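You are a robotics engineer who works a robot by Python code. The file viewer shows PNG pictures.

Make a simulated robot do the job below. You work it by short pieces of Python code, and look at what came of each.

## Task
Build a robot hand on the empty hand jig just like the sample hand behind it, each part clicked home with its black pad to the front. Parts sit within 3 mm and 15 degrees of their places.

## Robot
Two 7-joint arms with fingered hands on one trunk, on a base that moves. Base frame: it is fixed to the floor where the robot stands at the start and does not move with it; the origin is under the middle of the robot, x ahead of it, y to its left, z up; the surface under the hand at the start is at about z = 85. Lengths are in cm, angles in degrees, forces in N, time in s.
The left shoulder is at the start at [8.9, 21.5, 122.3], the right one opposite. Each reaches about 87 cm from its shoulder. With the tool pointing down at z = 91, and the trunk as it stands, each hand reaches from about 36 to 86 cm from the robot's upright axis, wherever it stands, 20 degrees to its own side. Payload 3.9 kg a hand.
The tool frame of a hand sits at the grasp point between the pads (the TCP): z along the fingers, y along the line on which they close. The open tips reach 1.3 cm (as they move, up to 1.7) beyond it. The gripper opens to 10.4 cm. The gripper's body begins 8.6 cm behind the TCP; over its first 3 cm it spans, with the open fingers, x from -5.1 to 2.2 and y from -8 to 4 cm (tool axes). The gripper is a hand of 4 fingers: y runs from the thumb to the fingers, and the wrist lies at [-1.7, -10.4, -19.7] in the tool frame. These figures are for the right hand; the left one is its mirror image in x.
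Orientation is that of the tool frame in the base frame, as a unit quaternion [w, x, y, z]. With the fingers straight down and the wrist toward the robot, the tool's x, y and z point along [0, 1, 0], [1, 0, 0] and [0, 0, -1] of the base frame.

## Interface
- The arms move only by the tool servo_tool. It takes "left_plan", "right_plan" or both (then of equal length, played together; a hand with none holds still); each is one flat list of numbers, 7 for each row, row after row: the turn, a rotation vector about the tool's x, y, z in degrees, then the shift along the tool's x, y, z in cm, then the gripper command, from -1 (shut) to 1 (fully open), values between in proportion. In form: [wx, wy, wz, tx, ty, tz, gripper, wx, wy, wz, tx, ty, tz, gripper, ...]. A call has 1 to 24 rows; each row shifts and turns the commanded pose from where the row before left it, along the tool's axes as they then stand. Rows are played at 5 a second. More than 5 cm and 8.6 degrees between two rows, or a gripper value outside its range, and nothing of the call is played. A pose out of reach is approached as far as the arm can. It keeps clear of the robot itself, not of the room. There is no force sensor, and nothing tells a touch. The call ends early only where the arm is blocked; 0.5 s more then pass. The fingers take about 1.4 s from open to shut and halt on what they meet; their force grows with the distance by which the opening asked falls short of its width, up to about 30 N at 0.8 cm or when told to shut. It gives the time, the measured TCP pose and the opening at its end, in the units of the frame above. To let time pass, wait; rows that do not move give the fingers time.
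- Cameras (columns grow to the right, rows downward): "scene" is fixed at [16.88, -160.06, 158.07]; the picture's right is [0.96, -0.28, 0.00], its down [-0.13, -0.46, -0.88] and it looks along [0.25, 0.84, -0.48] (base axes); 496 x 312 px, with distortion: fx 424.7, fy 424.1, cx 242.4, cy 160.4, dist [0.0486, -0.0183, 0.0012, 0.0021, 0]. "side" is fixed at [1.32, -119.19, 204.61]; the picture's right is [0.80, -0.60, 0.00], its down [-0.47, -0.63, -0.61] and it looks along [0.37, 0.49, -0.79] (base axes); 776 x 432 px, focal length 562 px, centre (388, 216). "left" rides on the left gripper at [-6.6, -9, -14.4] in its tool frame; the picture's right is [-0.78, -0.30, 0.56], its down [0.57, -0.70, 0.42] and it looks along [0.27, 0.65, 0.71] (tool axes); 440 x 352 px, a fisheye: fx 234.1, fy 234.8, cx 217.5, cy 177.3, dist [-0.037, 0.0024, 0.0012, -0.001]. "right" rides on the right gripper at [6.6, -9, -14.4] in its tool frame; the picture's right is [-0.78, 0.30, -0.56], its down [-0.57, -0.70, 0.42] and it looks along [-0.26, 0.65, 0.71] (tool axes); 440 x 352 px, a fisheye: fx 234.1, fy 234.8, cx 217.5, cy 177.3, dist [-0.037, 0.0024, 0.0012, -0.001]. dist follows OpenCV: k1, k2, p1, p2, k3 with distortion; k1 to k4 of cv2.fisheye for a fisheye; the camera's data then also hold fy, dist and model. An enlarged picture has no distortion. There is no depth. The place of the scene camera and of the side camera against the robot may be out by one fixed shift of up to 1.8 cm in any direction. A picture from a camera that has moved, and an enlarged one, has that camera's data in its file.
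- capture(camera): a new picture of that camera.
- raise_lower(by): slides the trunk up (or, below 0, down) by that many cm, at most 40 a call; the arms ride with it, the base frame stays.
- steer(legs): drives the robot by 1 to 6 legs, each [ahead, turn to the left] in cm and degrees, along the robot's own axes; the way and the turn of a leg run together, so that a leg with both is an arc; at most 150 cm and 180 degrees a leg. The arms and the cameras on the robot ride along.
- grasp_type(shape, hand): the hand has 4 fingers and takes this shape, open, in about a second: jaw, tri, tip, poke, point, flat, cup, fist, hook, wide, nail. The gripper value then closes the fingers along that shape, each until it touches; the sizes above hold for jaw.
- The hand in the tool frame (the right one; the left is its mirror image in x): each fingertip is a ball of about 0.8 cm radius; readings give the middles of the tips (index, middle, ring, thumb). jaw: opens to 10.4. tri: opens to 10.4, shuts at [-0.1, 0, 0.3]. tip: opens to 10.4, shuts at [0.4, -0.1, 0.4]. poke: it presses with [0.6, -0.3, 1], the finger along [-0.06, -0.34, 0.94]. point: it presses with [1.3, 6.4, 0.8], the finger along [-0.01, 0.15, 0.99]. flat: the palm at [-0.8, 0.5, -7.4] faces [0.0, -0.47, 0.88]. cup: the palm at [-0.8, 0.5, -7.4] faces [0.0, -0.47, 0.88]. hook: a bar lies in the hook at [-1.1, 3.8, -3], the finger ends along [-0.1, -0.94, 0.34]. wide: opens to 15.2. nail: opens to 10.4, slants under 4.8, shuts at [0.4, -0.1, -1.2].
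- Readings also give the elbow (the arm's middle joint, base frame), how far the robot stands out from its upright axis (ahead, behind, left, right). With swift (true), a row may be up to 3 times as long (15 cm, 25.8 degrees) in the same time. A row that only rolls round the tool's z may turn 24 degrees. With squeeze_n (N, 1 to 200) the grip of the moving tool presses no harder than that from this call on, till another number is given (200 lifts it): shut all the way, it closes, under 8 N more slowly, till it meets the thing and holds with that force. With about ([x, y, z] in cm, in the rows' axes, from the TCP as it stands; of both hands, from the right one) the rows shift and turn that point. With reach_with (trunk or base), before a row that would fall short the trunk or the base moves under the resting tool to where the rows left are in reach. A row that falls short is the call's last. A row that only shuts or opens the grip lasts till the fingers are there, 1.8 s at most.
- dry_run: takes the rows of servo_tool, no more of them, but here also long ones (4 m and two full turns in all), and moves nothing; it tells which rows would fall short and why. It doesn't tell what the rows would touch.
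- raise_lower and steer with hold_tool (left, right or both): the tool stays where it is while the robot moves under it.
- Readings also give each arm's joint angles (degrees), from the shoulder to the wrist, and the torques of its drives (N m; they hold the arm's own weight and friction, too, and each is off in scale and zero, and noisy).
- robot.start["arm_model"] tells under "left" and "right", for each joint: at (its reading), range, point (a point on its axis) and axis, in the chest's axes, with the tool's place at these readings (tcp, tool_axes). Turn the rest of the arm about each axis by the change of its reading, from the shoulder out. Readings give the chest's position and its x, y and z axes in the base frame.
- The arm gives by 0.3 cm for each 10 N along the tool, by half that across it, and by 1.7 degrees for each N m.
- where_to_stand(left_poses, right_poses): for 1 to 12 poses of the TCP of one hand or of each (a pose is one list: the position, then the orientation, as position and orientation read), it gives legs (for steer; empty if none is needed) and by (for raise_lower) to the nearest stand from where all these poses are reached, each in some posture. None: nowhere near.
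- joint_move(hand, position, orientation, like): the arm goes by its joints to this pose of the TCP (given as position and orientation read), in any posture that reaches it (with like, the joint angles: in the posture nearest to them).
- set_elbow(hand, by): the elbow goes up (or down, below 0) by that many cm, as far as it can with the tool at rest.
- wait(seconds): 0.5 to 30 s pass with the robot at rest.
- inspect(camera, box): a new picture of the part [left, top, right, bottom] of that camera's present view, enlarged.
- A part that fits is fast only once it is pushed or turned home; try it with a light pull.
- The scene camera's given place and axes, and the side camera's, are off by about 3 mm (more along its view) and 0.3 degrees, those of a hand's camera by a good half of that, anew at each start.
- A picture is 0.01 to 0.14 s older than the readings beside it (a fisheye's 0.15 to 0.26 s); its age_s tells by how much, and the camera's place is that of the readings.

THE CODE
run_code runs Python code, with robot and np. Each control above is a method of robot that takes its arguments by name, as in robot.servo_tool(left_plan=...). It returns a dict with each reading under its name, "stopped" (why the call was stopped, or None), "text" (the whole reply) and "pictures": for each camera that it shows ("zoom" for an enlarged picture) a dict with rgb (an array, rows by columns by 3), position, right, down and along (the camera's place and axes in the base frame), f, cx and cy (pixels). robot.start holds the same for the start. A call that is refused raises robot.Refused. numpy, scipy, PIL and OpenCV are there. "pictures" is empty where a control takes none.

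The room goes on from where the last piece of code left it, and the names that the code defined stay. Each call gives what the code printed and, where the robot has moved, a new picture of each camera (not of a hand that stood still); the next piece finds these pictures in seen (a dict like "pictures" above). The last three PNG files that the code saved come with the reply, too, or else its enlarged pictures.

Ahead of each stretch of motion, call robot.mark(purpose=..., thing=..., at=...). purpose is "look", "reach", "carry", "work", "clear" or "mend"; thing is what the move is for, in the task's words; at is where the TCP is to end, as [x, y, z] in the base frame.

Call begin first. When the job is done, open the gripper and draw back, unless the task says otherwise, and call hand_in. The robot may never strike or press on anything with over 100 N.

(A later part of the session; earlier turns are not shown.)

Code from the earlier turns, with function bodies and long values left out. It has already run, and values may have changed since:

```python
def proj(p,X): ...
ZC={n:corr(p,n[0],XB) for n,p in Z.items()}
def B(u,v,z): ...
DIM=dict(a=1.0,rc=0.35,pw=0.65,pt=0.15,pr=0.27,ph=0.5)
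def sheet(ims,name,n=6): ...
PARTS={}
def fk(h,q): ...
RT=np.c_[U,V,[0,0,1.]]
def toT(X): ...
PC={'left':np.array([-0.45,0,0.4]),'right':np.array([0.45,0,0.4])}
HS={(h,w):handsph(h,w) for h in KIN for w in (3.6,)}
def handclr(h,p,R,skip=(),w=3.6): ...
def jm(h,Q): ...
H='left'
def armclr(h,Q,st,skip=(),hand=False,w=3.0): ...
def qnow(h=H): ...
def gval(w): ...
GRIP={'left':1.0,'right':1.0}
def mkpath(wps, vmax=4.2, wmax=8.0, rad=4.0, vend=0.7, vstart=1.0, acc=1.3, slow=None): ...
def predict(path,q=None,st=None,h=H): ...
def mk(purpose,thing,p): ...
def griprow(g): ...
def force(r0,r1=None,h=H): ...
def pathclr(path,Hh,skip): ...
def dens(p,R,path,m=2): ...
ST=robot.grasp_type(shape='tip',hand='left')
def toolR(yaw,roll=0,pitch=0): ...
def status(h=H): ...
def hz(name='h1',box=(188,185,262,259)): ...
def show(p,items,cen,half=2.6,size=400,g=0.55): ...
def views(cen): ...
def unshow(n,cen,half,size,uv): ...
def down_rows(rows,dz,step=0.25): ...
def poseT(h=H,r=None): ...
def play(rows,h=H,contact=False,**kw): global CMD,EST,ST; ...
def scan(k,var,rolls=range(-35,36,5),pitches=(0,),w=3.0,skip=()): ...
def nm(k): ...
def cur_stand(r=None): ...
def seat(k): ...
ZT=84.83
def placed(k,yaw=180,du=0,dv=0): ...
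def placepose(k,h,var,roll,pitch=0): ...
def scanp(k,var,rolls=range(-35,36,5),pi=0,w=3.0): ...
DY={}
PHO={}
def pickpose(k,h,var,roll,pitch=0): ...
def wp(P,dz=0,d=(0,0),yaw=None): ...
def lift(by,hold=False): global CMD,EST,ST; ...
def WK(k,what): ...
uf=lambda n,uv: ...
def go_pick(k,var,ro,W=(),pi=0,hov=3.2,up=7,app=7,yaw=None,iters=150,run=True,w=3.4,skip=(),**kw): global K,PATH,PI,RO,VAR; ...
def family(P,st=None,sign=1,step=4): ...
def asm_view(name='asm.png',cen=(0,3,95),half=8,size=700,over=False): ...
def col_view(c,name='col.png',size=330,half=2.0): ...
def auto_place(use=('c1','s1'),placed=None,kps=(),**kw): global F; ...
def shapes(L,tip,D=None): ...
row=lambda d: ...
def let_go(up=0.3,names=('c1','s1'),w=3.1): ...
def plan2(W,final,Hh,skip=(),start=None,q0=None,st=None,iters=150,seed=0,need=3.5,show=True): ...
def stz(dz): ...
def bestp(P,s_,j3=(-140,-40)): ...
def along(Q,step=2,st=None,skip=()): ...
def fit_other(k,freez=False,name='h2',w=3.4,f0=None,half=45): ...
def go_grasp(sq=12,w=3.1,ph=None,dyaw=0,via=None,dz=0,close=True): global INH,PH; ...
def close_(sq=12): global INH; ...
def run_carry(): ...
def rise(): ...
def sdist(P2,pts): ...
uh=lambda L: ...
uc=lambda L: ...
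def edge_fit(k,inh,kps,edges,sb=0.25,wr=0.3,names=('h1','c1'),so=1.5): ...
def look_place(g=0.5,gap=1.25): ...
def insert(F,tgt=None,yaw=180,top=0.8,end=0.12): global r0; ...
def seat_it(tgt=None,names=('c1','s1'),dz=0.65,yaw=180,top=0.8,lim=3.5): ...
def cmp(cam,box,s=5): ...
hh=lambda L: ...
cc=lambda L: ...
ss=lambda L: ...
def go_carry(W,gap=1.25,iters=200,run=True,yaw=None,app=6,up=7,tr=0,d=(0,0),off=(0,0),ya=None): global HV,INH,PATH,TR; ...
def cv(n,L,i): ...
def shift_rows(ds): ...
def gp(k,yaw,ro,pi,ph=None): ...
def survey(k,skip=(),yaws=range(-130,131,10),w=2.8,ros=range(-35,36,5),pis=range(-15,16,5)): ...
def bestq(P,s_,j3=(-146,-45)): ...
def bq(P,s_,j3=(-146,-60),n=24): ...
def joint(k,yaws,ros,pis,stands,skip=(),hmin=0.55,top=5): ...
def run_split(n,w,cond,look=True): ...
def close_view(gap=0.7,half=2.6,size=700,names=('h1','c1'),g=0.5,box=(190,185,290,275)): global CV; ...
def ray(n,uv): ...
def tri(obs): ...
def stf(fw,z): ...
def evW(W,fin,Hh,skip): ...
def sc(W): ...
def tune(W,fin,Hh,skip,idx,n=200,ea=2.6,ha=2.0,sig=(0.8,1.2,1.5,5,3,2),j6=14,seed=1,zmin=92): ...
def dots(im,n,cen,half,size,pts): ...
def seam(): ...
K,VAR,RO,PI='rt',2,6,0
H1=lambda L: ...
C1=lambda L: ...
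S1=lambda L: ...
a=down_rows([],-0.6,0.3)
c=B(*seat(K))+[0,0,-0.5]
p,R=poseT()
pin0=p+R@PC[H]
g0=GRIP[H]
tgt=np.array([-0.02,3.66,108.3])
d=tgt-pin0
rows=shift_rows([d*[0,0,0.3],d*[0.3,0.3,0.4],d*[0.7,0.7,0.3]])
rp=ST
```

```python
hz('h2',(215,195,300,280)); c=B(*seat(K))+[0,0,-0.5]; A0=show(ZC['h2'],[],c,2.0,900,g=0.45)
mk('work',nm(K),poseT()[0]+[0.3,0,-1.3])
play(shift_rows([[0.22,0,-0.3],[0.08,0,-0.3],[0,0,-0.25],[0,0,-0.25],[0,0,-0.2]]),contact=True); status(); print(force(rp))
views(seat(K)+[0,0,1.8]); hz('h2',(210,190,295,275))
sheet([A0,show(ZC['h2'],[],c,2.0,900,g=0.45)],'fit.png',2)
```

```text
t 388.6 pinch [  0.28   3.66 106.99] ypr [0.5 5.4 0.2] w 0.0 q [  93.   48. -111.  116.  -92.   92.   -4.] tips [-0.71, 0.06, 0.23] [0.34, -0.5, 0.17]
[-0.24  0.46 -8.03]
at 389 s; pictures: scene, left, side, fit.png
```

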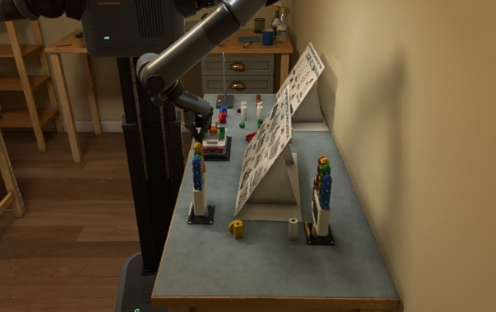

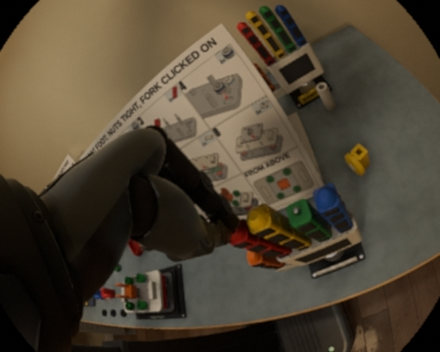

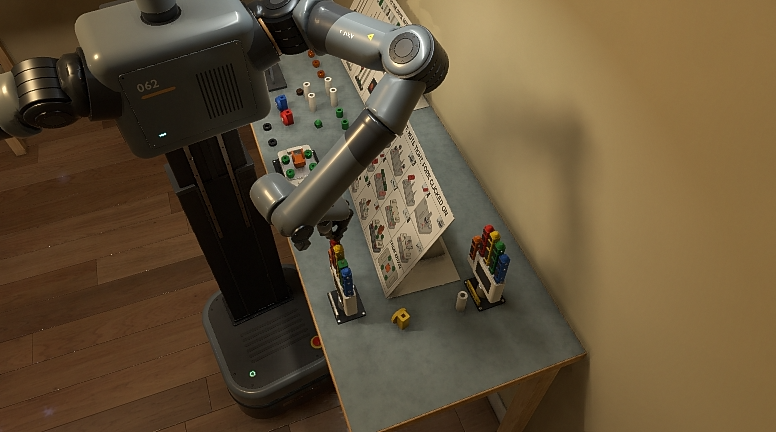

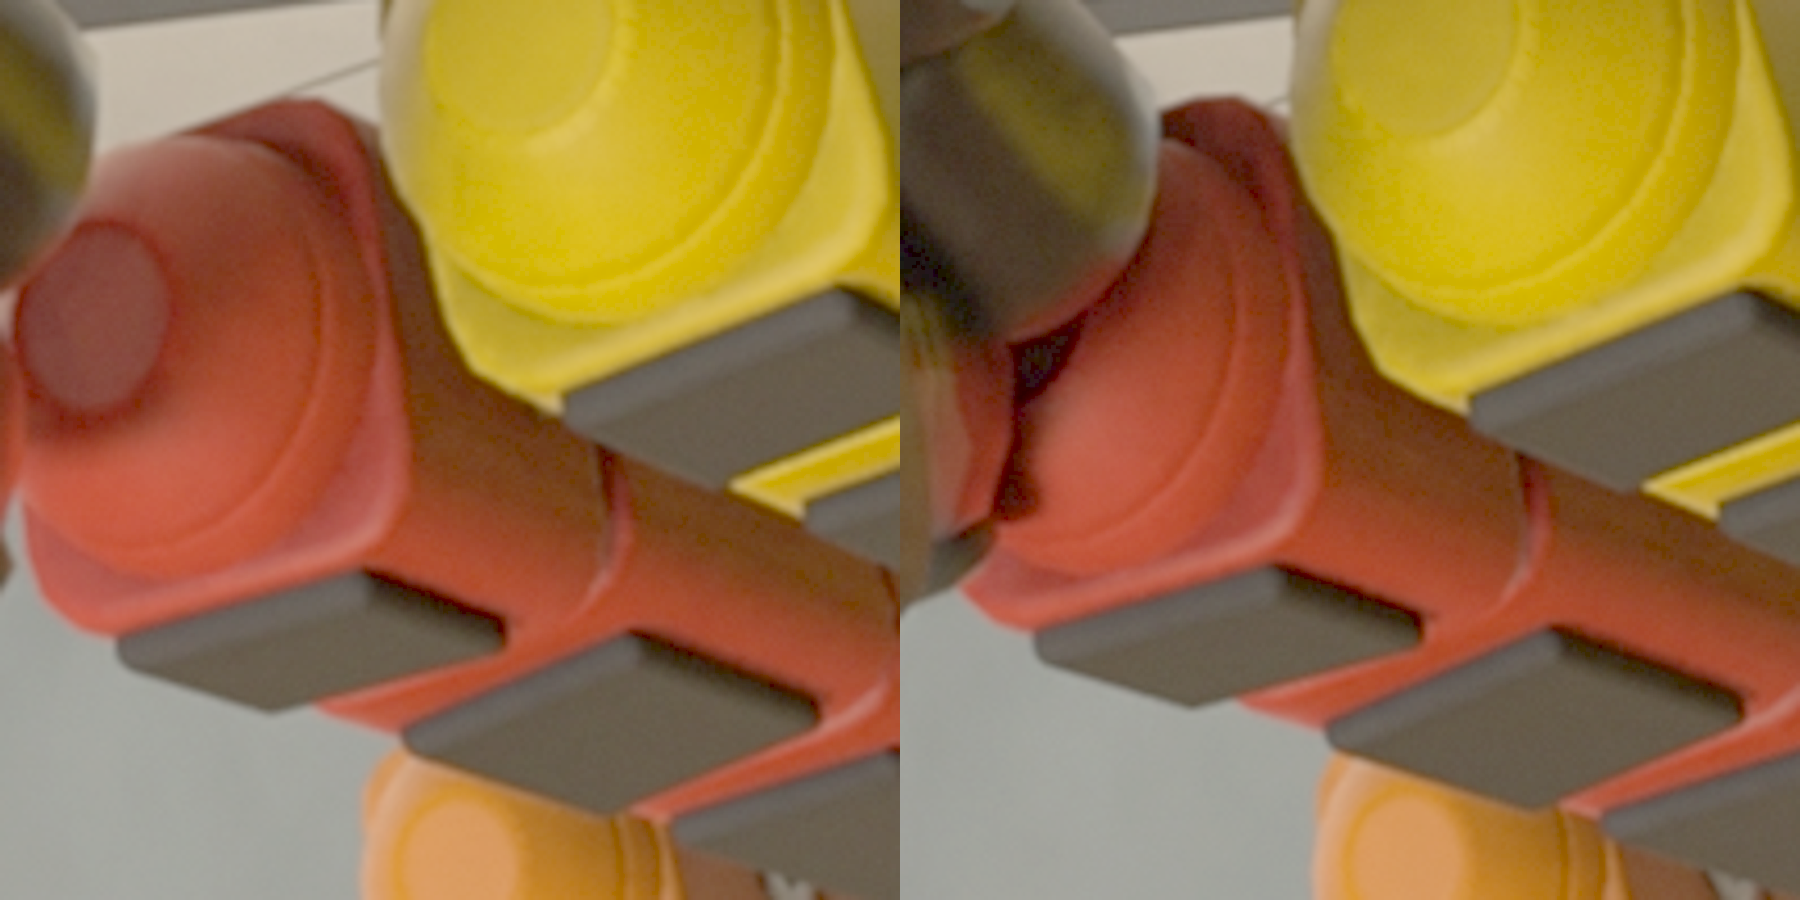

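```python
A1=show(ZC['h2'],[],c,2.0,900,g=0.45)
play(shift_rows([[0,0,-0.2],[0,0,-0.2]]),contact=True); status(); print(force(rp))
views(seat(K)+[0,0,1.8]); hz('h2',(210,190,295,275))
sheet([A1,show(ZC['h2'],[],c,2.0,900,g=0.45)],'fit.png',2)
```

```text
t 389.6 pinch [  0.28   3.66 106.59] ypr [0.5 5.4 0.2] w 0.0 q [  93.   48. -111.  115.  -92.   92.   -4.] tips [-0.71, 0.06, 0.23] [0.47, -0.66, 0.3]
[ -0.91   0.43 -16.  ]
at 390 s; pictures: scene, side, fit.png
```

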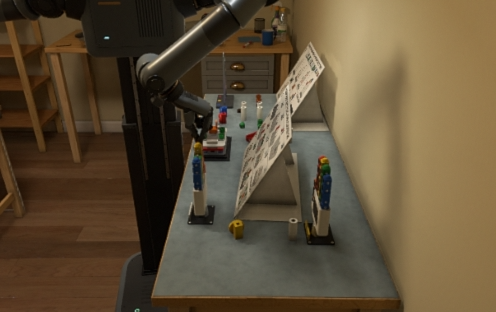

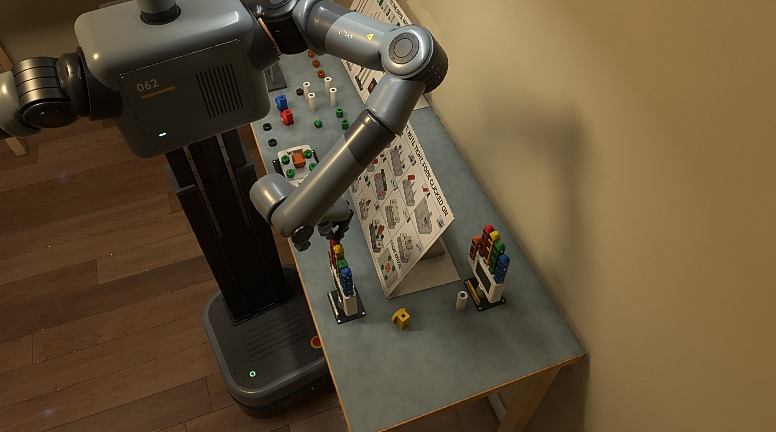

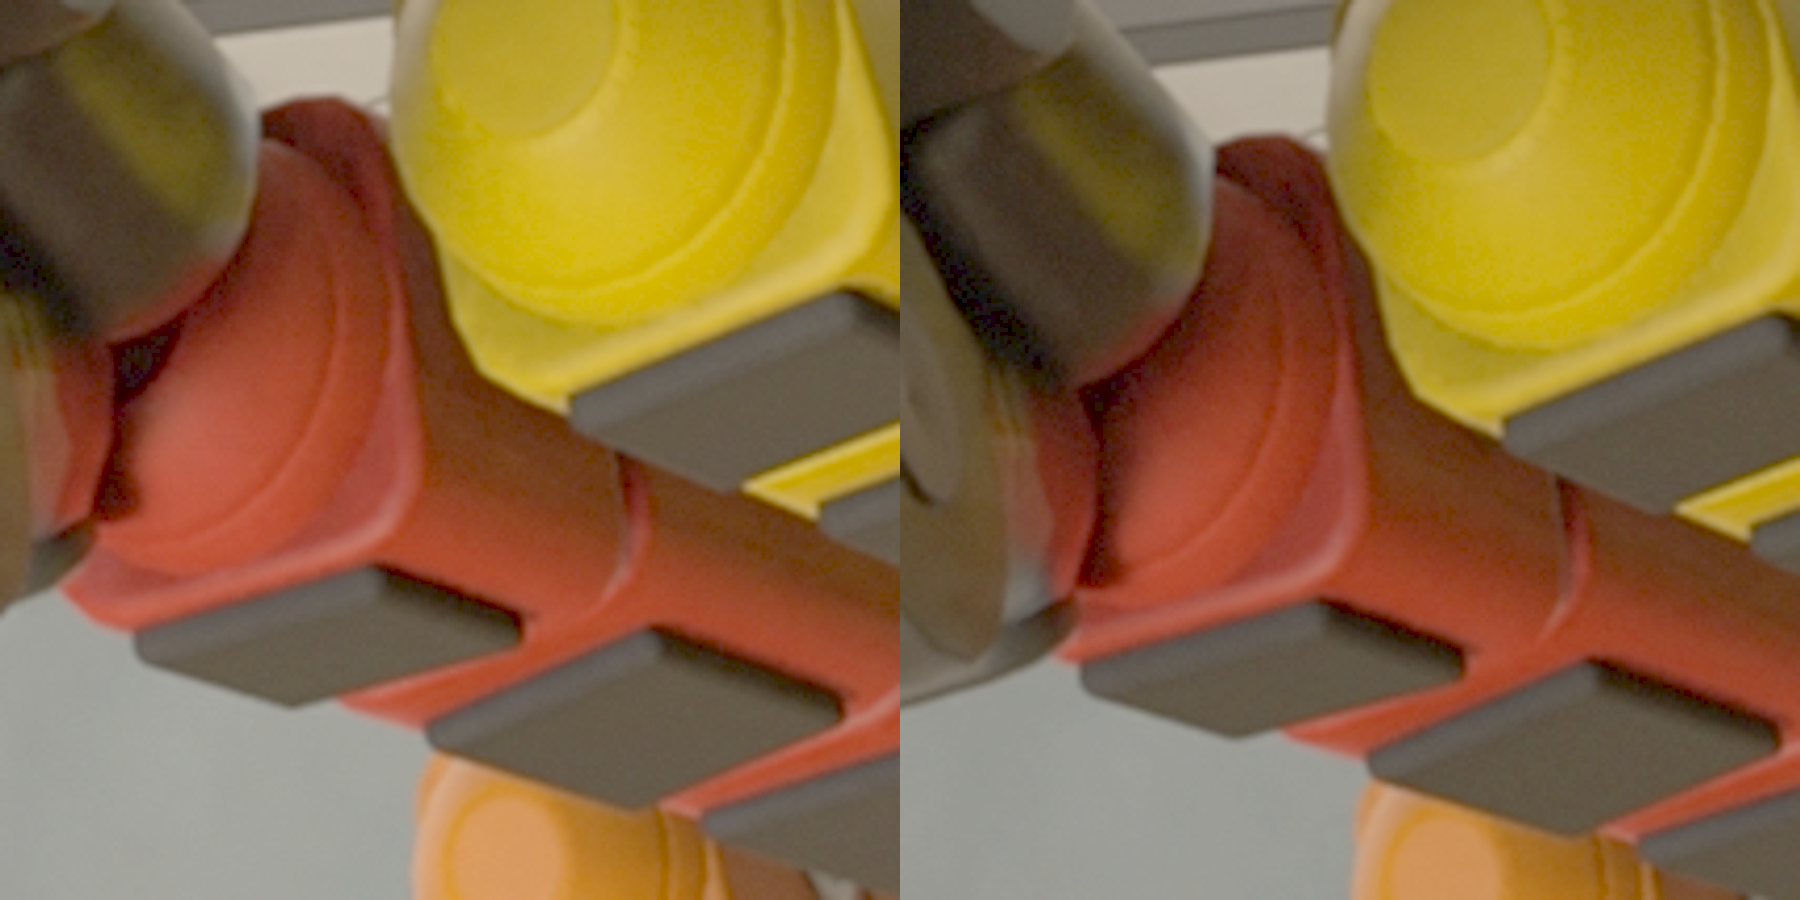

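```python
hz('h3',(232,205,322,295))
c3=B(*seat(K))+[0,0,-1.5]
sheet([show(ZC['h3'],[],c3,3.0,1400,g=0.5)],'fit.png',1)
```

```text
at 390 s; pictures: fit.png
```

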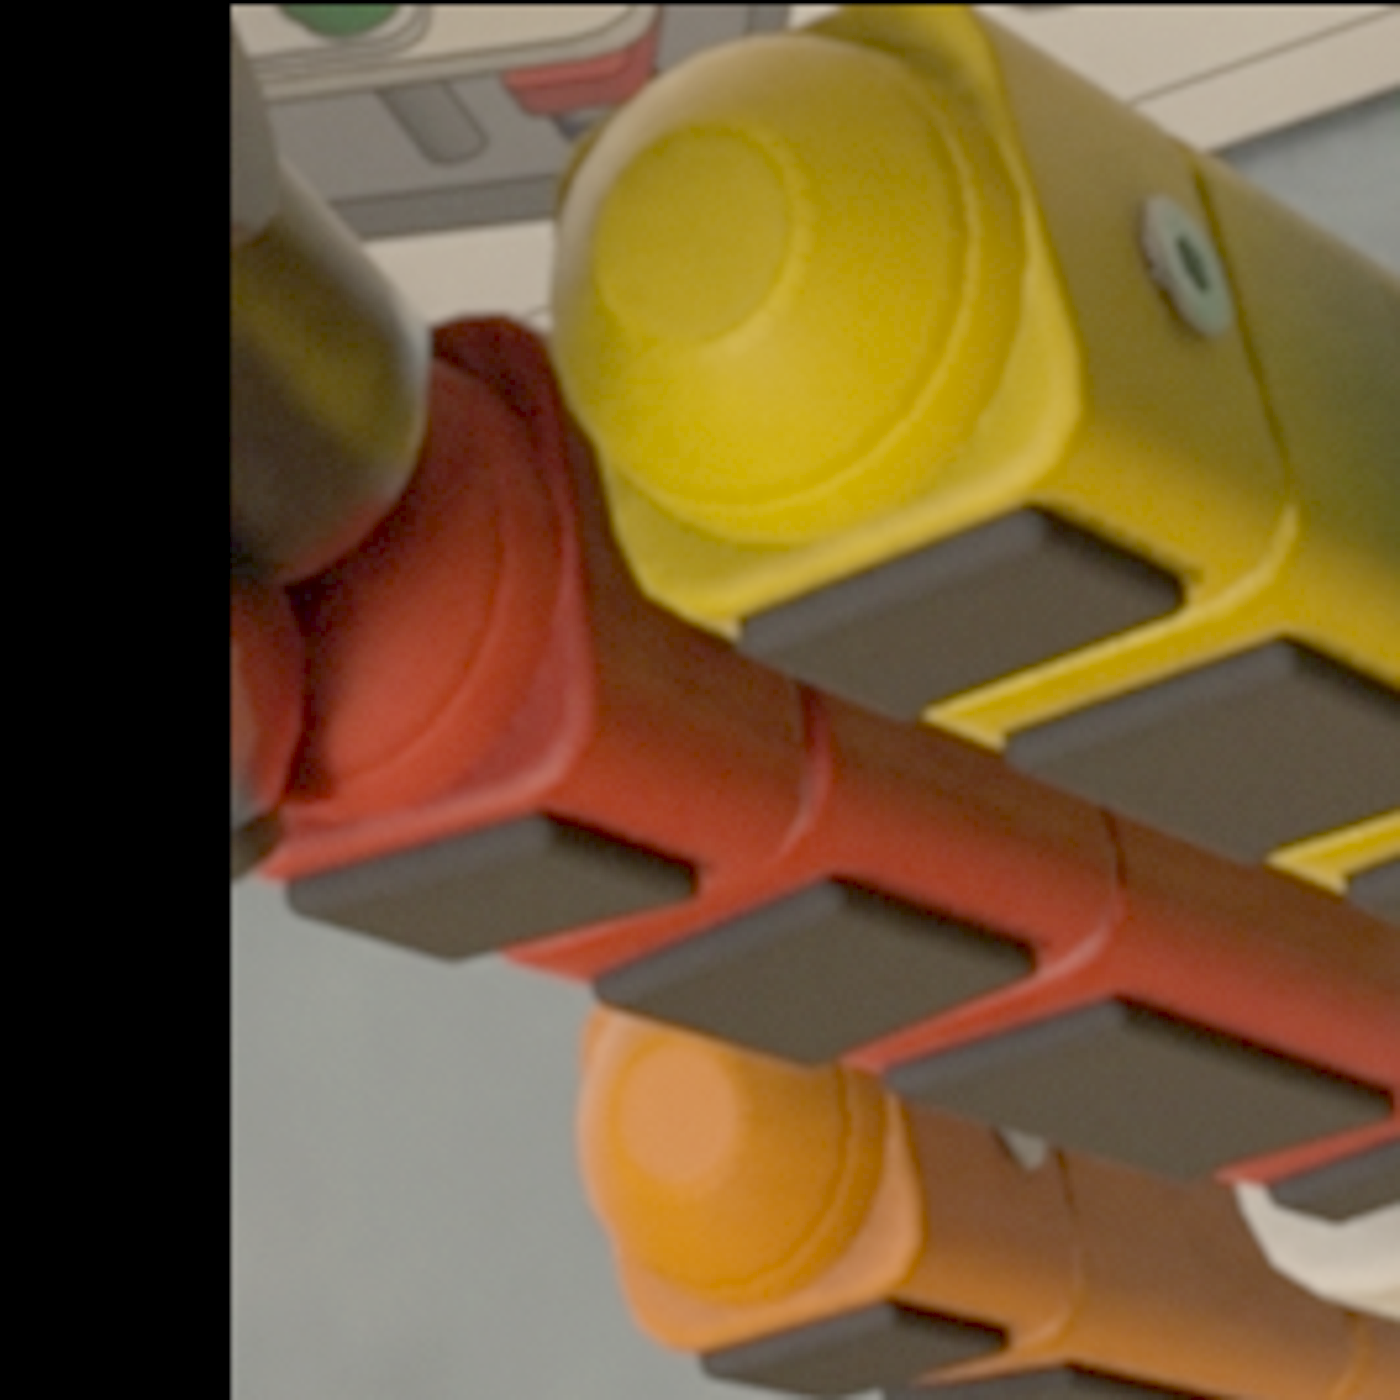

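```python
def onu(n,cen,half,size,uv,u):
    o,d=ray(n,unshow(n,cen,half,size,uv)); oT=toT(o); dT=RT.T@d; t=(u-oT[0])/dT[0]; return oT+t*dT
print(DIM)
P_={'rt TR':(548,843),'rt TL':(293,912),'rt BR':(697,892),'rt BL':(455,962),'rm TR':(835,910),'rm TL':(600,1000),'rm BR':(1035,965),'rm BL':(812,1067),'rl TR':(1122,1025),'rl TL':(890,1092),
'yt TR':(1040,543),'yt TL':(745,650),'yt BR':(1183,607),'yt BL':(900,722),'ym TR':(1287,672),'ym TL':(1010,772)}
for k_,uv in P_.items(): print(k_,np.round(onu('h3',c3,3.0,1400,uv,-1.1),2))
print(toT(ZC['h3']['position']))
```

```text
{'a': 0.965, 'rc': 0.45, 'pw': 0.57, 'pt': 0.12, 'pr': 0.28, 'ph': 0.62, 'rh': 0.5, 'gap': 0.09, 'p0': 0.35, 'p1': 0.45, 'e': 0.08}
rt TR [ -1.1    3.37 105.03]
rt TL [ -1.1   4.4 105.3]
rt BR [ -1.1    3.37 103.96]
rt BL [ -1.1    4.41 104.16]
rm TR [ -1.1    3.18 103.21]
rm TL [ -1.1    4.38 103.13]
rm BR [ -1.1    3.08 101.69]
rm BL [ -1.1    4.41 101.33]
rl TR [ -1.1    3.31 100.47]
rl TL [ -1.1    4.43 100.61]
yt TR [ -1.1    0.67 106.05]
yt TL [ -1.1    1.82 106.11]
yt BR [ -1.1    0.65 105.01]
yt BL [ -1.1    1.87 104.93]
ym TR [ -1.1    0.73 104.02]
ym TL [ -1.1    1.91 104.03]
[ -6.86  -5.66 120.67]
at 390 s; pictures: none, as the robot has not moved
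```

```python
placed('rt',180)
```

```text
at 390 s; pictures: none, as the robot has not moved
```

```python
PHO['gt']=1.02
print(PARTS['gt'],DY.get('gt'))
for v in (0,2):
    scan('gt',v,rolls=range(-20,21,5),pitches=(0,)); scanp('gt',v,rolls=range(-20,21,5))
print(seat('gt'),seat('yt'),seat('bt'))
c_=robot.capture(camera='side')['pictures']['side']; uv=proj(c_,B(11.01,62.2,ZT+1))[0]; print(uv)
r_=robot.inspect(camera='side',box=[int(uv[0]-50),int(uv[1]-40),int(uv[0]+50),int(uv[1]+40)])
```

```text
{'u': np.float64(11.006516459728903), 'v': np.float64(62.20779548858504), 'yaw': np.float64(-167.6956088092289), 'L': np.float64(1.4676001476294833), 'c': np.float64(548.9222412109375)} 4
gt v0 yaw -168 p0: -20:2.9gA -15:2.9gA -10:2.9gA -5:3.0gA 0:3.0gA 5:3.0gA 10:3.0gA 15:2.7rp 20:2.1w1
gt place v0: -20:1.2col_y -15:1.2col_y -10:1.1col_y -5:1.1col_y 0:1.1col_y 5:1.1col_y 10:1.1col_y 15:1.1col_y 20:1.0col_y
gt v2 yaw 12 p0: -20:-1.0w1 -15:-0.5w1 -10:-0.1w1 -5:0.4w1 0:0.9w1 5:1.3w1 10:1.6w1 15:2.0w1 20:2.3gA
gt place v2: -20:-0.6pin_y -15:-0.4pin_y -10:-0.2pin_y -5:-0.0pin_y 0:0.2pin_y 5:0.4pin_y 10:0.6pin_y 15:0.8pin_y 20:1.1pin_y
[  0.02  -1.26 104.68] [  0.02   1.24 105.14] [  0.02  -3.75 103.53]
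[320.41 124.36]
at 390 s; pictures: 1206_zoom.png
```

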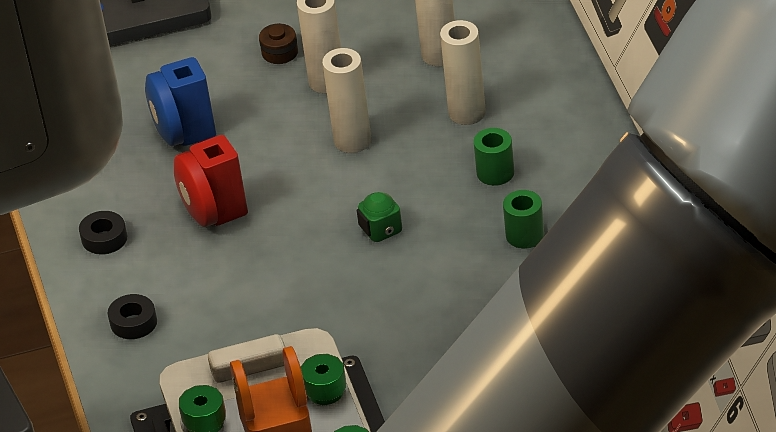

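```python
for v,ro in ((0,0),(0,5),(2,20),(2,15)):
    print('pick',v,ro); family(pickpose('gt',H,v,ro,0))
    print('place',v,ro); family(placepose('gt',H,v,ro,0))
print(np.round(qnow()))
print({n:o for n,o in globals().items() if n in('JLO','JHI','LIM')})
print(robot.start['arm_model']['left'].keys() if isinstance(robot.start['arm_model']['left'],dict) else None)
print([j['range'] for j in robot.start['arm_model']['left']['joints']] if 'joints' in robot.start['arm_model']['left'] else '')
```

```text
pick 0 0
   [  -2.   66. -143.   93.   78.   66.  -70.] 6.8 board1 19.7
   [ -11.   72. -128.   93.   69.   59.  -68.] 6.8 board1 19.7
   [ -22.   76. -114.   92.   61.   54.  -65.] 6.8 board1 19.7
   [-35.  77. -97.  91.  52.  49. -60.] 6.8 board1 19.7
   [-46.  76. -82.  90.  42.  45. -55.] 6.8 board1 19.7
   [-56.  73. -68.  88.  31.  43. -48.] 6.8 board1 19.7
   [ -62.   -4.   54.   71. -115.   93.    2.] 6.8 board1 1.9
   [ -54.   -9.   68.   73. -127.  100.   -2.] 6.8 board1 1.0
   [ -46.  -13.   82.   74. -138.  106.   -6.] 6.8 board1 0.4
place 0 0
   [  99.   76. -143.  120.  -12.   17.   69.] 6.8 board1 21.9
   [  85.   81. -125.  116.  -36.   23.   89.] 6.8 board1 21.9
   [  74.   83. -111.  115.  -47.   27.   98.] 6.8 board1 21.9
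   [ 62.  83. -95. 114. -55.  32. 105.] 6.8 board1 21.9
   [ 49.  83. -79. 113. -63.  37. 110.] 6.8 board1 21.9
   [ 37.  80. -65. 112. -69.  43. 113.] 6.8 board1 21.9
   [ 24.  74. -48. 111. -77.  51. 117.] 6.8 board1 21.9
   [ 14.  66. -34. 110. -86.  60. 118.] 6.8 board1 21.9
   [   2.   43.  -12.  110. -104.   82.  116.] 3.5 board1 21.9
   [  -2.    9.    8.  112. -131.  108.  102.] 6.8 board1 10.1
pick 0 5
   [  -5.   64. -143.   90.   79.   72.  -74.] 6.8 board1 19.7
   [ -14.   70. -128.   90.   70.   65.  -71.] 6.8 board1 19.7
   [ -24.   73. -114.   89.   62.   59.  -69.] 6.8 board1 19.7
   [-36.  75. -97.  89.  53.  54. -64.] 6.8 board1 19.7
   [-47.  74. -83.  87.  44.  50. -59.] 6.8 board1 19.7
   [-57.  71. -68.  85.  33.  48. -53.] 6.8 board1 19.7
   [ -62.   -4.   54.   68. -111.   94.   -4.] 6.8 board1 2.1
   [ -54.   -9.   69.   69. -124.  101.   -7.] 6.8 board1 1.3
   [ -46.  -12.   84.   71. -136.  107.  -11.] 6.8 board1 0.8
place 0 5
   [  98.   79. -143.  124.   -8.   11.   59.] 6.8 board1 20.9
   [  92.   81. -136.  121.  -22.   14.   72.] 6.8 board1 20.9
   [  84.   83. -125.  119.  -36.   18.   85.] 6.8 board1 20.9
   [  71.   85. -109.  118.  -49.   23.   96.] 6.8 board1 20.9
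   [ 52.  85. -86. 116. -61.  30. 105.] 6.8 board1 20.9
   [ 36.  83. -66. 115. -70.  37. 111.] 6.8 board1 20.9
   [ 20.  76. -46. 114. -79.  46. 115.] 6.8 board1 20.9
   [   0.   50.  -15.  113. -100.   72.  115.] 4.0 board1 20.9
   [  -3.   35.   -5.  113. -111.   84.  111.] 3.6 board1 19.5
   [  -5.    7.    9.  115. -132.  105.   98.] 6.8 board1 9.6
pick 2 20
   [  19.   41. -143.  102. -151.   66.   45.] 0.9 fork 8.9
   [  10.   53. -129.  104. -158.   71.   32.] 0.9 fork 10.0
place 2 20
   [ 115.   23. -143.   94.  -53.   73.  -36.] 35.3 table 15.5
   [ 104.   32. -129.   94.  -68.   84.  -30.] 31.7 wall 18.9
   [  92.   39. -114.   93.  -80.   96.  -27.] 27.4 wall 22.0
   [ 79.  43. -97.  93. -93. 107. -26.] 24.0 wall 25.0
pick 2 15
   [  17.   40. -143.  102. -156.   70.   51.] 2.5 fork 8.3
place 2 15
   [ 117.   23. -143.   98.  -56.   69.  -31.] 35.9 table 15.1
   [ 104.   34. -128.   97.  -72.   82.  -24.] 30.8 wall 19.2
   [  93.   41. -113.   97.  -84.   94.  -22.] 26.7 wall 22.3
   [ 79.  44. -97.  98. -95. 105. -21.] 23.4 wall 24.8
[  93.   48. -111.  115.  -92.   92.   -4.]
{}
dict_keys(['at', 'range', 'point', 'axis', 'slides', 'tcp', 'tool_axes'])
at 390 s; pictures: none, as the robot has not moved
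```

```python
K,VAR,RO,PI='gt',0,3,0
fin=pickpose(K,H,VAR,RO,PI); print(wp(fin,0,yaw=196))
a=wp(poseT(),6.5)
best_=None
for W0 in ([[1,20,113,45,5,0],[4,40,111,110,5,0],[9,57,104,175,3,0]],
           [[0,12,113,70,5,0],[3,30,112,140,5,0],[8,52,106,185,3,0]],
           [[1,25,113,25,5,0],[5,45,112,80,5,0],[10,60,106,160,3,0]]):
    W=[a]+W0+[wp(fin,8,yaw=196),wp(fin,3.2,yaw=196)]
    path,Q,ok,e,hc,full=evW(np.array(W,float),fin,HS[(H,3.6)],(K,'table'))
    print(ok,len(path),'arm',e.min().round(1),'hand',hc.round(1)[::3],'jm',jm(H,Q).min().round(0),'j6',Q[:,5].min().round(0)); print(np.round(Q[::6]).astype(int).tolist(),np.round(Q[-1]))
```

```text
[ 10.94  62.19  85.85 196.3    3.    -0.  ]
False 28 arm 6.8 hand [1.  3.5 5.9 7.8 7.8 7.8 7.8 7.8 7.8 7.8 7.8 7.8 7.8 7.8 7.8 7.8 7.8 5.3 4.  3. ] jm 3.0 j6 21.0
[[93, 48, -111, 116, -91, 92, -4], [97, 56, -108, 124, -82, 96, 4], [93, 65, -111, 136, -76, 88, 29], [113, 62, -144, 141, -64, 61, 35], [91, 90, -144, 141, -75, 66, 41], [78, 144, -144, 141, -90, 77, 21], [29, 144, -142, 141, -67, 34, -7], [7, 128, -144, 139, 11, 25, -70], [0, 97, -143, 119, 56, 53, -83], [-8, 75, -136, 98, 70, 65, -74]] [  -9.   69. -133.   91.   73.   65.  -71.]
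False 30 arm 6.8 hand [1.  3.5 5.4 5.6 5.7 6.  6.6 7.7 7.8 7.8 7.8 7.8 7.8 7.8 7.8 7.8 7.8 7.8 6.8 4.2 3.4] jm 3.0 j6 33.0
[[93, 48, -111, 116, -91, 92, -4], [97, 55, -108, 120, -82, 97, 1], [94, 60, -108, 120, -72, 93, 18], [90, 68, -109, 124, -65, 85, 34], [87, 84, -112, 134, -64, 74, 48], [103, 103, -144, 141, -66, 63, 52], [89, 144, -144, 141, -72, 75, 45], [35, 144, -142, 141, -45, 39, -1], [5, 122, -144, 137, 32, 38, -71], [-4, 85, -140, 109, 65, 63, -78], [-8, 72, -135, 95, 72, 65, -73]] [  -9.   69. -134.   91.   73.   65.  -71.]
False 30 arm 6.8 hand [1.  3.5 6.8 7.8 7.8 7.8 7.8 7.8 7.8 7.8 7.8 7.8 7.8 7.8 7.8 7.8 7.8 7.8 6.1 4.2 3.4] jm 3.0 j6 18.0
[[93, 48, -111, 116, -91, 92, -4], [97, 56, -108, 128, -84, 96, 5], [167, 28, -144, 141, -33, 42, 4], [107, 35, -144, 141, -63, 50, 39], [77, 66, -144, 141, -88, 58, 54], [37, 144, -138, 141, -94, 49, -9], [17, 144, -139, 141, -77, 26, -15], [4, 130, -144, 136, -1, 20, -75], [1, 109, -144, 125, 41, 40, -88], [-7, 84, -138, 107, 64, 62, -78], [-9, 73, -133, 95, 71, 64, -73]] [ -10.   70. -132.   91.   72.   64.  -71.]
at 390 s; pictures: none, as the robot has not moved
```

```python
print('shoulder',toT(fk(H,qnow())[2][1]) if False else '', cur_stand()[0] if True else '')
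for W0 in ([[0,14,109,20,5,0],[0,30,100,70,5,0],[3,50,100,140,3,0],[9,60,99,185,3,0]],
           [[0,14,109,50,5,0],[0,28,99,120,5,0],[3,48,100,170,3,0],[9,60,99,190,3,0]],
           [[-1,14,109,50,5,0],[-4,28,99,120,5,0],[-2,46,101,170,3,0],[8,60,99,190,3,0]],
           [[0,14,109,10,5,0],[0,30,100,30,5,0],[3,50,100,90,3,0],[9,61,100,170,3,0]],
           [[0,8,112,90,5,0],[0,20,104,160,5,0],[2,36,101,175,3,0],[6,55,100,185,3,0]]):
    W=[wp(poseT(),5.5)]+W0+[wp(fin,8,yaw=196),wp(fin,3.2,yaw=196)]
    path,Q,ok,e,hc,full=evW(np.array(W,float),fin,HS[(H,3.6)],(K,'table'))
    print(ok,len(path),'arm',e.min().round(1),'hand',hc.round(1)[::3],'jm',jm(H,Q).min().round(0),'j6',Q[:,5].min().round(0)); print(np.round(Q[::6]).astype(int).tolist(),np.round(Q[-1]))
```

```text
shoulder  [-20.88  35.26 141.13]
False 28 arm 4.7 hand [1.  3.3 5.1 7.8 7.8 7.8 7.8 6.4 3.6 2.7 2.7 2.9 3.8 6.2 7.4 7.8 7.8 5.2 4.  3. ] jm 3.0 j6 -81.0
[[93, 48, -111, 116, -91, 92, -4], [94, 53, -110, 125, -85, 93, 10], [83, 56, -115, 132, -86, 81, 36], [72, 62, -121, 135, -94, 66, 55], [62, 76, -129, 139, -106, 50, 67], [56, 94, -144, 141, -115, 31, 69], [21, 109, -141, 135, -59, 2, 1], [30, 114, -144, 141, 133, -3, -169], [34, 121, -144, 131, 156, -17, -169], [-63, 87, 4, 100, 161, -34, -169]] [ -63.   70.  -34.   87.  161.  -38. -169.]
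False 29 arm 6.8 hand [1.  3.3 4.1 4.3 5.3 6.7 7.8 7.8 7.8 7.8 7.8 5.8 3.9 2.2 2.5 5.2 7.3 7.8 4.6 3.7 2.8] jm 3.0 j6 4.0
[[93, 48, -111, 116, -91, 92, -4], [95, 54, -109, 120, -83, 95, 4], [90, 59, -110, 123, -76, 88, 24], [83, 66, -113, 128, -75, 76, 40], [74, 76, -118, 132, -78, 61, 53], [64, 86, -124, 134, -83, 43, 61], [50, 102, -134, 137, -85, 22, 57], [25, 114, -144, 141, 1, 11, -42], [5, 102, -144, 129, 57, 42, -88], [-7, 78, -138, 101, 69, 65, -75], [-9, 69, -134, 91, 74, 65, -71]] [  -9.   69. -134.   91.   74.   65.  -71.]
True 30 arm 5.5 hand [1.  3.3 4.2 4.4 5.4 6.8 7.8 7.8 7.8 7.8 7.8 6.1 5.6 4.  3.3 3.9 6.5 7.8 6.3 4.2 3.4] jm 3.0 j6 -69.0
[[93, 48, -111, 116, -91, 92, -4], [95, 53, -108, 120, -83, 95, 4], [90, 57, -109, 123, -76, 88, 25], [83, 63, -112, 127, -74, 76, 42], [74, 70, -116, 131, -77, 60, 58], [65, 77, -122, 134, -86, 41, 72], [53, 89, -130, 140, -104, 21, 88], [35, 103, -139, 139, -120, -4, 95], [18, 98, -144, 120, -126, -38, 107], [-2, 79, -138, 88, -118, -67, 121], [-7, 69, -133, 74, -114, -68, 128]] [  -8.   65. -132.   69. -113.  -68.  130.]
False 31 arm 1.4 hand [1.  3.3 5.4 7.8 7.8 7.8 5.7 2.8 2.7 2.8 3.  4.6 6.3 6.9 7.8 7.8 7.8 7.8 7.1 5.1 4.  3. ] jm 3.0 j6 1.0
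[[93, 48, -111, 115, -91, 92, -4], [94, 52, -110, 127, -87, 93, 7], [81, 46, -117, 135, -95, 84, 37], [67, 45, -125, 137, -109, 73, 61], [69, 41, -142, 141, -121, 49, 92], [53, 73, -144, 141, -141, 40, 89], [35, 102, -144, 135, -132, 20, 67], [42, 112, -144, 125, -44, 12, -25], [5, 105, -144, 128, 51, 30, -100], [-3, 89, -141, 112, 61, 57, -84], [-8, 75, -136, 98, 70, 65, -74]] [  -9.   69. -133.   91.   73.   65.  -71.]
False 34 arm 6.8 hand [1.  3.2 4.2 4.2 4.1 4.1 4.1 4.3 4.3 4.  4.6 6.1 7.8 7.8 7.8 7.8 7.8 3.6 3.3 6.3 7.5 5.2 4.  3. ] jm 3.0 j6 13.0
[[93, 48, -111, 115, -91, 92, -4], [96, 54, -108, 117, -82, 96, 1], [93, 58, -107, 114, -72, 93, 15], [89, 64, -108, 114, -64, 87, 30], [86, 72, -108, 117, -58, 78, 43], [81, 83, -112, 125, -58, 63, 56], [74, 95, -117, 133, -61, 45, 66], [63, 107, -126, 140, -65, 25, 69], [49, 116, -144, 141, -46, 13, 32], [17, 113, -144, 141, 44, 27, -76], [1, 92, -143, 120, 63, 54, -84], [-7, 75, -137, 98, 71, 66, -74]] [  -8.   69. -135.   91.   74.   65.  -71.]
at 390 s; pictures: none, as the robot has not moved
```

```python
import time
res=[]
for W0 in ([[0,14,109,50,5,0],[3,28,99,115,0,0],[5,48,101,160,3,0],[9,60,99,188,3,0]],
           [[0,10,111,70,5,0],[3,24,100,150,-8,0],[4,42,102,165,-5,0],[8,57,99,185,3,0]]):
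    t0=time.time()
    W=[wp(poseT(),5.5)]+W0+[wp(fin,8,yaw=196),wp(fin,3.2,yaw=196)]
    res.append(tune(W,fin,HS[(H,3.6)],(K,'table'),[1,2,3,4],n=260,sig=(1.5,2,1.5,8,5,4),j6=18)); print(time.time()-t0)
```

```text
score 0.77 rows 28 self 6.9 jm 3
[[0, 4, 112, 1, 5, 0], [0, 15, 109, 54, 5, 0], [3, 28, 100, 118, -1, 0], [7, 45, 101, 160, 3, -1], [8, 58, 99, 185, 3, 0], [11, 62, 94, 196, 3, 0], [11, 62, 89, 196, 3, 0]]
6.8bo 6.8bo 6.8bo 6.8bo 6.8bo 6.8bo 6.8bo 6.8bo 6.8bo 6.8bo 6.8bo 6.8bo 6.8bo 6.8bo 6.8bo 6.8bo 6.8bo 6.8bo 5.7bo 6.2bo 6.8bo 6.8bo 6.8bo 6.8bo 6.8bo 6.8bo 6.8bo 6.8bo 6.8bo 6.8bo
[1.  2.3 3.9 4.2 4.3 4.7 5.6 6.6 7.7 7.8 7.8 7.8 7.8 7.8 7.8 7.8 7.  5.9 3.9 3.7 4.  4.7 6.6 6.9 7.8 6.5 4.7 4.  3.4 2.8]
[[  93.   48. -111.  116.  -91.   92.   -4.]
 [  96.   53. -108.  120.  -84.   95.    0.]
 [  91.   57. -109.  123.  -78.   91.   18.]
 [  87.   63. -111.  127.  -75.   83.   33.]
 [  81.   71. -115.  131.  -76.   72.   47.]
 [  74.   79. -120.  133.  -80.   60.   57.]
 [  67.   89. -126.  135.  -85.   47.   65.]
 [  56.  109. -136.  138.  -85.   32.   54.]
 [  31.  124. -144.  138.  -34.   16.  -13.]
 [  11.  112. -144.  134.   43.   31.  -81.]
 [  -4.   85. -141.  109.   65.   62.  -79.]
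 [  -8.   74. -136.   97.   71.   65.  -74.]] [  -9.   69. -134.   91.   74.   65.  -71.]
21.566186904907227
score 0.74 rows 31 self 10.1 jm 3
[[0, 4, 112, 1, 5, 0], [0, 8, 112, 67, 5, 1], [3, 27, 99, 148, -6, 3], [6, 42, 103, 166, -1, -8], [7, 57, 98, 187, 3, 0], [11, 62, 94, 196, 3, 0], [11, 62, 89, 196, 3, 0]]
6.8bo 6.8bo 6.8bo 6.8bo 6.8bo 6.8bo 6.8bo 6.8bo 6.8bo 6.8bo 6.8bo 6.8bo 6.8bo 6.8bo 6.8bo 6.8bo 6.8bo 6.8bo 6.8bo 6.8bo 6.3bo 5.5bo 6.3bo 6.8bo 6.8bo 6.8bo 6.8bo 6.8bo 6.8bo 6.8bo 6.8bo 6.8bo 6.8bo
[1.  2.3 3.8 4.3 4.3 4.3 4.4 4.4 4.3 4.2 4.  4.1 5.  6.2 7.7 7.8 7.8 7.8 7.8 7.8 7.3 6.9 5.1 5.2 4.8 5.8 6.1 7.2 6.2 4.6 4.  3.4 2.8]
[[  93.   48. -111.  116.  -91.   92.   -4.]
 [  97.   53. -108.  119.  -84.   96.   -2.]
 [  94.   57. -108.  117.  -76.   94.   12.]
 [  91.   62. -108.  117.  -69.   89.   24.]
 [  88.   68. -109.  119.  -64.   82.   37.]
 [  83.   75. -113.  125.  -66.   70.   51.]
 [  77.   83. -118.  130.  -70.   57.   64.]
 [  70.   91. -124.  133.  -76.   43.   75.]
 [  60.  101. -131.  135.  -79.   28.   75.]
 [  41.  125. -144.  138.  -45.   25.   16.]
 [  14.  114. -144.  137.   35.   27.  -69.]
 [  -1.   88. -142.  114.   65.   59.  -82.]
 [  -7.   75. -137.   98.   71.   66.  -74.]] [  -8.   69. -135.   91.   74.   65.  -71.]
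18.7460196018219
at 390 s; pictures: none, as the robot has not moved
```

```python
c0,Rc0=cur_stand(); ST6=(c0+[0,0,6],Rc0); P6=(poseT()[0]+[0,0,6],poseT()[1])
def evW2(W,fin,Hh,skip,start,q0,st):
    def P(w): R=toolR(*w[3:]); return np.array(w[:3])-R@PC[H],R
    path=mkpath([start]+[P(w) for w in W],vmax=4.8,wmax=8.4,rad=6,acc=1.7,vstart=1.5,vend=1.1); full=dens(*start,path)+dens(*P(W[-1]),[fin],3)
    Q,ok=predict(full,q0,st); e=armclr(H,Q,st,skip)[0]; hc=pathclr(full,Hh,skip)[0]; return path,Q,ok,e,hc,full
for W0 in ([[0,14,110,50,5,0],[3,28,100,115,0,0],[5,48,101,160,3,0],[9,60,99,188,3,0]],
           [[1,14,109,50,5,0],[4,28,100,115,0,0],[7,45,101,160,3,0],[9,58,99,185,3,0]],
           [[0,10,111,70,5,0],[3,26,100,145,-6,0],[6,42,102,166,-1,-5],[8,57,99,185,3,0]]):
    W=W0+[wp(fin,8,yaw=196),wp(fin,3.2,yaw=196)]
    path,Q,ok,e,hc,full=evW2(np.array(W,float),fin,HS[(H,3.6)],(K,'table'),P6,qnow(),ST6)
    print(ok,len(path),'arm',e.min().round(1),'hand',hc.round(1)[::3],'jm',jm(H,Q).min().round(0),'j6',Q[:,5].min().round(0)); print(np.round(Q[::6]).astype(int).tolist(),np.round(Q[-1]))
print('place'); family(placepose('gt',H,0,3,0),st=ST6)
print('pick'); family(pickpose('gt',H,0,3,0),st=ST6)
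```

```text
False 27 arm 6.3 hand [4.7 4.8 4.7 5.5 6.8 7.8 7.8 7.8 7.8 7.8 6.5 3.4 3.4 4.6 6.8 7.8 6.5 4.2 3.4] jm 3.0 j6 1.0
[[92, 47, -111, 115, -92, 92, -3], [87, 50, -111, 116, -85, 89, 13], [81, 57, -112, 120, -80, 81, 31], [73, 65, -116, 123, -81, 68, 46], [63, 74, -120, 124, -84, 52, 57], [51, 85, -125, 126, -87, 32, 63], [9, 102, -116, 130, -42, 6, 4], [-53, 99, -70, 129, 50, 20, -84], [-51, 81, -79, 97, 43, 46, -62], [-44, 68, -82, 79, 41, 48, -53]] [-42.  64. -84.  73.  40.  49. -51.]
True 27 arm 5.3 hand [4.7 4.6 4.3 4.9 6.3 7.8 7.8 7.8 7.8 7.8 6.6 4.3 3.4 3.7 6.3 7.7 6.6 4.2 3.4] jm 5.0 j6 4.0
[[92, 48, -111, 115, -92, 92, -3], [87, 50, -112, 116, -86, 89, 12], [80, 57, -113, 119, -81, 80, 29], [72, 66, -116, 122, -82, 68, 44], [63, 75, -120, 123, -84, 53, 55], [52, 87, -125, 125, -84, 34, 58], [23, 103, -124, 129, -46, 10, 12], [-43, 103, -77, 131, 49, 19, -80], [-46, 81, -85, 98, 46, 46, -64], [-40, 68, -87, 80, 45, 49, -56]] [-39.  64. -88.  74.  44.  50. -53.]
True 29 arm 5.3 hand [4.7 4.7 4.6 4.4 4.2 4.2 4.3 5.4 7.3 7.8 7.8 7.8 7.8 6.3 4.3 4.6 6.5 7.8 4.6 3.7 2.8] jm 7.0 j6 10.0
[[92, 47, -111, 115, -91, 92, -3], [88, 50, -110, 112, -84, 90, 9], [83, 56, -109, 112, -75, 85, 24], [78, 63, -110, 115, -70, 76, 38], [71, 71, -114, 119, -70, 62, 53], [63, 79, -118, 122, -72, 46, 65], [50, 89, -123, 124, -72, 27, 68], [2, 107, -110, 135, 1, 10, -24], [-21, 97, -107, 123, 55, 33, -80], [-27, 74, -109, 90, 59, 55, -66], [-25, 64, -108, 76, 60, 56, -60]] [ -25.   64. -108.   76.   60.   56.  -60.]
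place
   [  98.   66. -143.  127.   79.    5.  -19.] 6.8 board1 20.2
   [  94.   69. -141.  126.   60.    4.   -3.] 6.8 board1 20.5
   [  90.   71. -140.  123.   33.    6.   20.] 6.8 board1 22.0
   [  86.   72. -137.  119.   11.    8.   40.] 6.8 board1 22.0
   [  83.   73. -134.  117.   -3.   10.   53.] 6.8 board1 22.0
   [  70.   77. -117.  111.  -35.   17.   81.] 6.8 board1 22.0
   [  58.   78. -100.  109.  -52.   23.   95.] 6.8 board1 22.0
   [ 42.  77. -81. 108. -65.  30. 103.] 6.8 board1 22.0
   [ 31.  75. -66. 107. -73.  37. 107.] 6.8 board1 22.0
   [ 14.  66. -44. 105. -85.  49. 111.] 6.8 board1 22.0
   [  -1.   45.  -19.  105. -104.   69.  109.] 6.8 board1 22.0
   [  -7.   16.    2.  106. -126.   92.   97.] 6.8 board1 12.6
pick
   [  -5.   54. -143.   77.   85.   71.  -66.] 6.8 board1 19.7
   [ -17.   62. -122.   77.   69.   61.  -63.] 6.8 board1 19.7
   [ -28.   64. -105.   76.   57.   55.  -59.] 6.8 board1 19.7
   [-43.  63. -81.  73.  38.  49. -50.] 6.8 board1 19.7
   [-52.  59. -66.  70.  23.  47. -42.] 6.8 board1 19.7
   [-59.  54. -51.  66.   6.  47. -33.] 6.8 board1 19.7
   [-61.   9.  33.  53. -94.  78.  -5.] 6.8 board1 7.3
   [ -57.    3.   47.   53. -108.   84.   -6.] 6.8 board1 5.7
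   [ -50.   -3.   65.   55. -124.   91.   -8.] 6.8 board1 4.5
   [ -43.   -6.   81.   57. -138.   97.  -12.] 6.8 board1 4.0
at 390 s; pictures: none, as the robot has not moved
```

```python
def tune2(W,fin,Hh,skip,idx,start,q0,st,n=300,ea=3.5,ha=3.0,sig=(1.5,2,1.5,8,5,4),j6=26,seed=1):
    rg=np.random.default_rng(seed); base=np.array(W,float)
    def sc(W):
        path,Q,ok,e,hc,full=evW2(W,fin,Hh,skip,start,q0,st); P=np.array([p+R@PC[H] for p,R in full]); m=(np.linalg.norm(P-P[0],axis=1)>6)&(np.linalg.norm(P-P[-1],axis=1)>6)
        s=armclr(H,Q,st,skip)[2]; dq=np.abs(np.diff(Q[:2*len(path)],axis=0)).max()*2
        T=np.array([e.min()/ea,hc[m].min()/ha,(144-Q[:,3].max())/10,(147-Q[:,1].max())/25,Q[:,5].min()/j6,s.min()/4.5,22/dq])
        return min(T.min(),1.0)+0.05*np.minimum(T,1.2).sum()+0.01*min(jm(H,Q).min(),10)-(0 if ok else 3)-0.0007*np.abs(W-base).sum()-0.006*len(path),path,Q,e,hc,W,T
    b=sc(base)
    for it in range(n):
        W=b[5].copy(); W[idx]+=rg.normal(size=(len(idx),6))*sig*(rg.random((len(idx),6))<0.25)*rg.choice([0.5,1,1.5])
        try: c=sc(W)
        except Exception: continue
        if c[0]>b[0]: b=c
    print('score %.2f rows %d jm %.0f'%(b[0],len(b[1]),jm(H,b[2]).min()),b[6].round(2)); print(np.round(b[5]).astype(int).tolist()); print(np.round(b[2][::6]).astype(int).tolist(),np.round(b[2][-1]))
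    return b
tail=[wp(fin,8,yaw=196),wp(fin,3.2,yaw=196)]
bA=tune2([wp(poseT(),5.5),[0,8,112,67,5,1],[3,27,99,148,-6,3],[6,42,103,166,-1,-8],[7,57,98,187,3,0]]+tail,fin,HS[(H,3.6)],(K,'table'),[1,2,3,4],poseT(),qnow(),cur_stand(),n=350)
bB=tune2([[0,10,111,70,5,0],[3,26,100,145,-6,0],[6,42,102,166,-1,-5],[8,57,99,185,3,0]]+tail,fin,HS[(H,3.6)],(K,'table'),[0,1,2,3],P6,qnow(),ST6,n=350)
```

```text
score 1.13 rows 30 jm 3 [0.98 1.02 0.98 1.13 0.98 2.34 1.04]
[[0, 4, 112, 1, 5, 0], [1, 5, 113, 71, -1, -5], [6, 29, 99, 139, 13, 3], [7, 42, 100, 154, 13, -8], [7, 56, 99, 184, 2, -2], [11, 62, 94, 196, 3, 0], [11, 62, 89, 196, 3, 0]]
[[93, 48, -111, 115, -91, 92, -4], [96, 53, -108, 117, -82, 97, 1], [94, 55, -108, 112, -72, 96, 17], [91, 59, -108, 109, -63, 93, 33], [86, 73, -111, 119, -62, 78, 46], [74, 94, -119, 131, -69, 57, 48], [58, 112, -133, 134, -64, 33, 29], [36, 119, -144, 133, -20, 26, -26], [13, 109, -144, 131, 37, 33, -75], [-3, 84, -141, 109, 66, 62, -79], [-8, 72, -136, 95, 72, 65, -73]] [  -9.   69. -134.   91.   74.   65.  -71.]
score 1.28 rows 29 jm 14 [1.24 1.28 1.5  1.55 1.07 2.43 1.27]
[[-6, 9, 113, 70, 9, 0], [5, 28, 102, 144, 19, -8], [8, 41, 102, 165, 14, -8], [9, 57, 103, 185, 2, -6], [11, 62, 94, 196, 3, 0], [11, 62, 89, 196, 3, 0]]
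[[92, 47, -111, 114, -91, 92, -3], [88, 48, -108, 111, -81, 91, 9], [84, 51, -106, 110, -70, 86, 25], [79, 58, -105, 114, -64, 76, 41], [68, 77, -110, 123, -65, 59, 43], [51, 95, -116, 127, -57, 41, 29], [29, 104, -119, 127, -21, 29, -11], [10, 108, -127, 128, 22, 33, -55], [-3, 96, -132, 117, 49, 48, -72], [-14, 71, -126, 90, 69, 61, -69], [-16, 61, -123, 77, 71, 61, -64]] [ -16.   61. -123.   77.   71.   61.  -64.]
at 390 s; pictures: none, as the robot has not moved
```

```python
mk('clear',nm('rt'),poseT()[0]+[0,0,6]); lift(6); status()
hz('h3',(225,215,325,305))
c3=B(*seat('rt'))+[0,0,-1.0]
views(seat('rt')+[0,0,1.0])
sheet([show(ZC['h3'],[],c3,3.6,900,g=0.5),show(ZC['s1'],[],c3+[0,0,1],3.0,900,g=0.5)],'fit.png',2)
```

```text
lift None 147.45 [-0.05 -0.07  0.02]
t 390.9 pinch [  0.25   3.62 112.6 ] ypr [0.5 5.5 0.2] w 0.0 q [  92.   47. -112.  115.  -92.   92.   -4.] tips [-0.71, 0.12, 0.38] [0.41, -0.3, 0.24]
at 391 s; pictures: scene, right, left, side, fit.png
```

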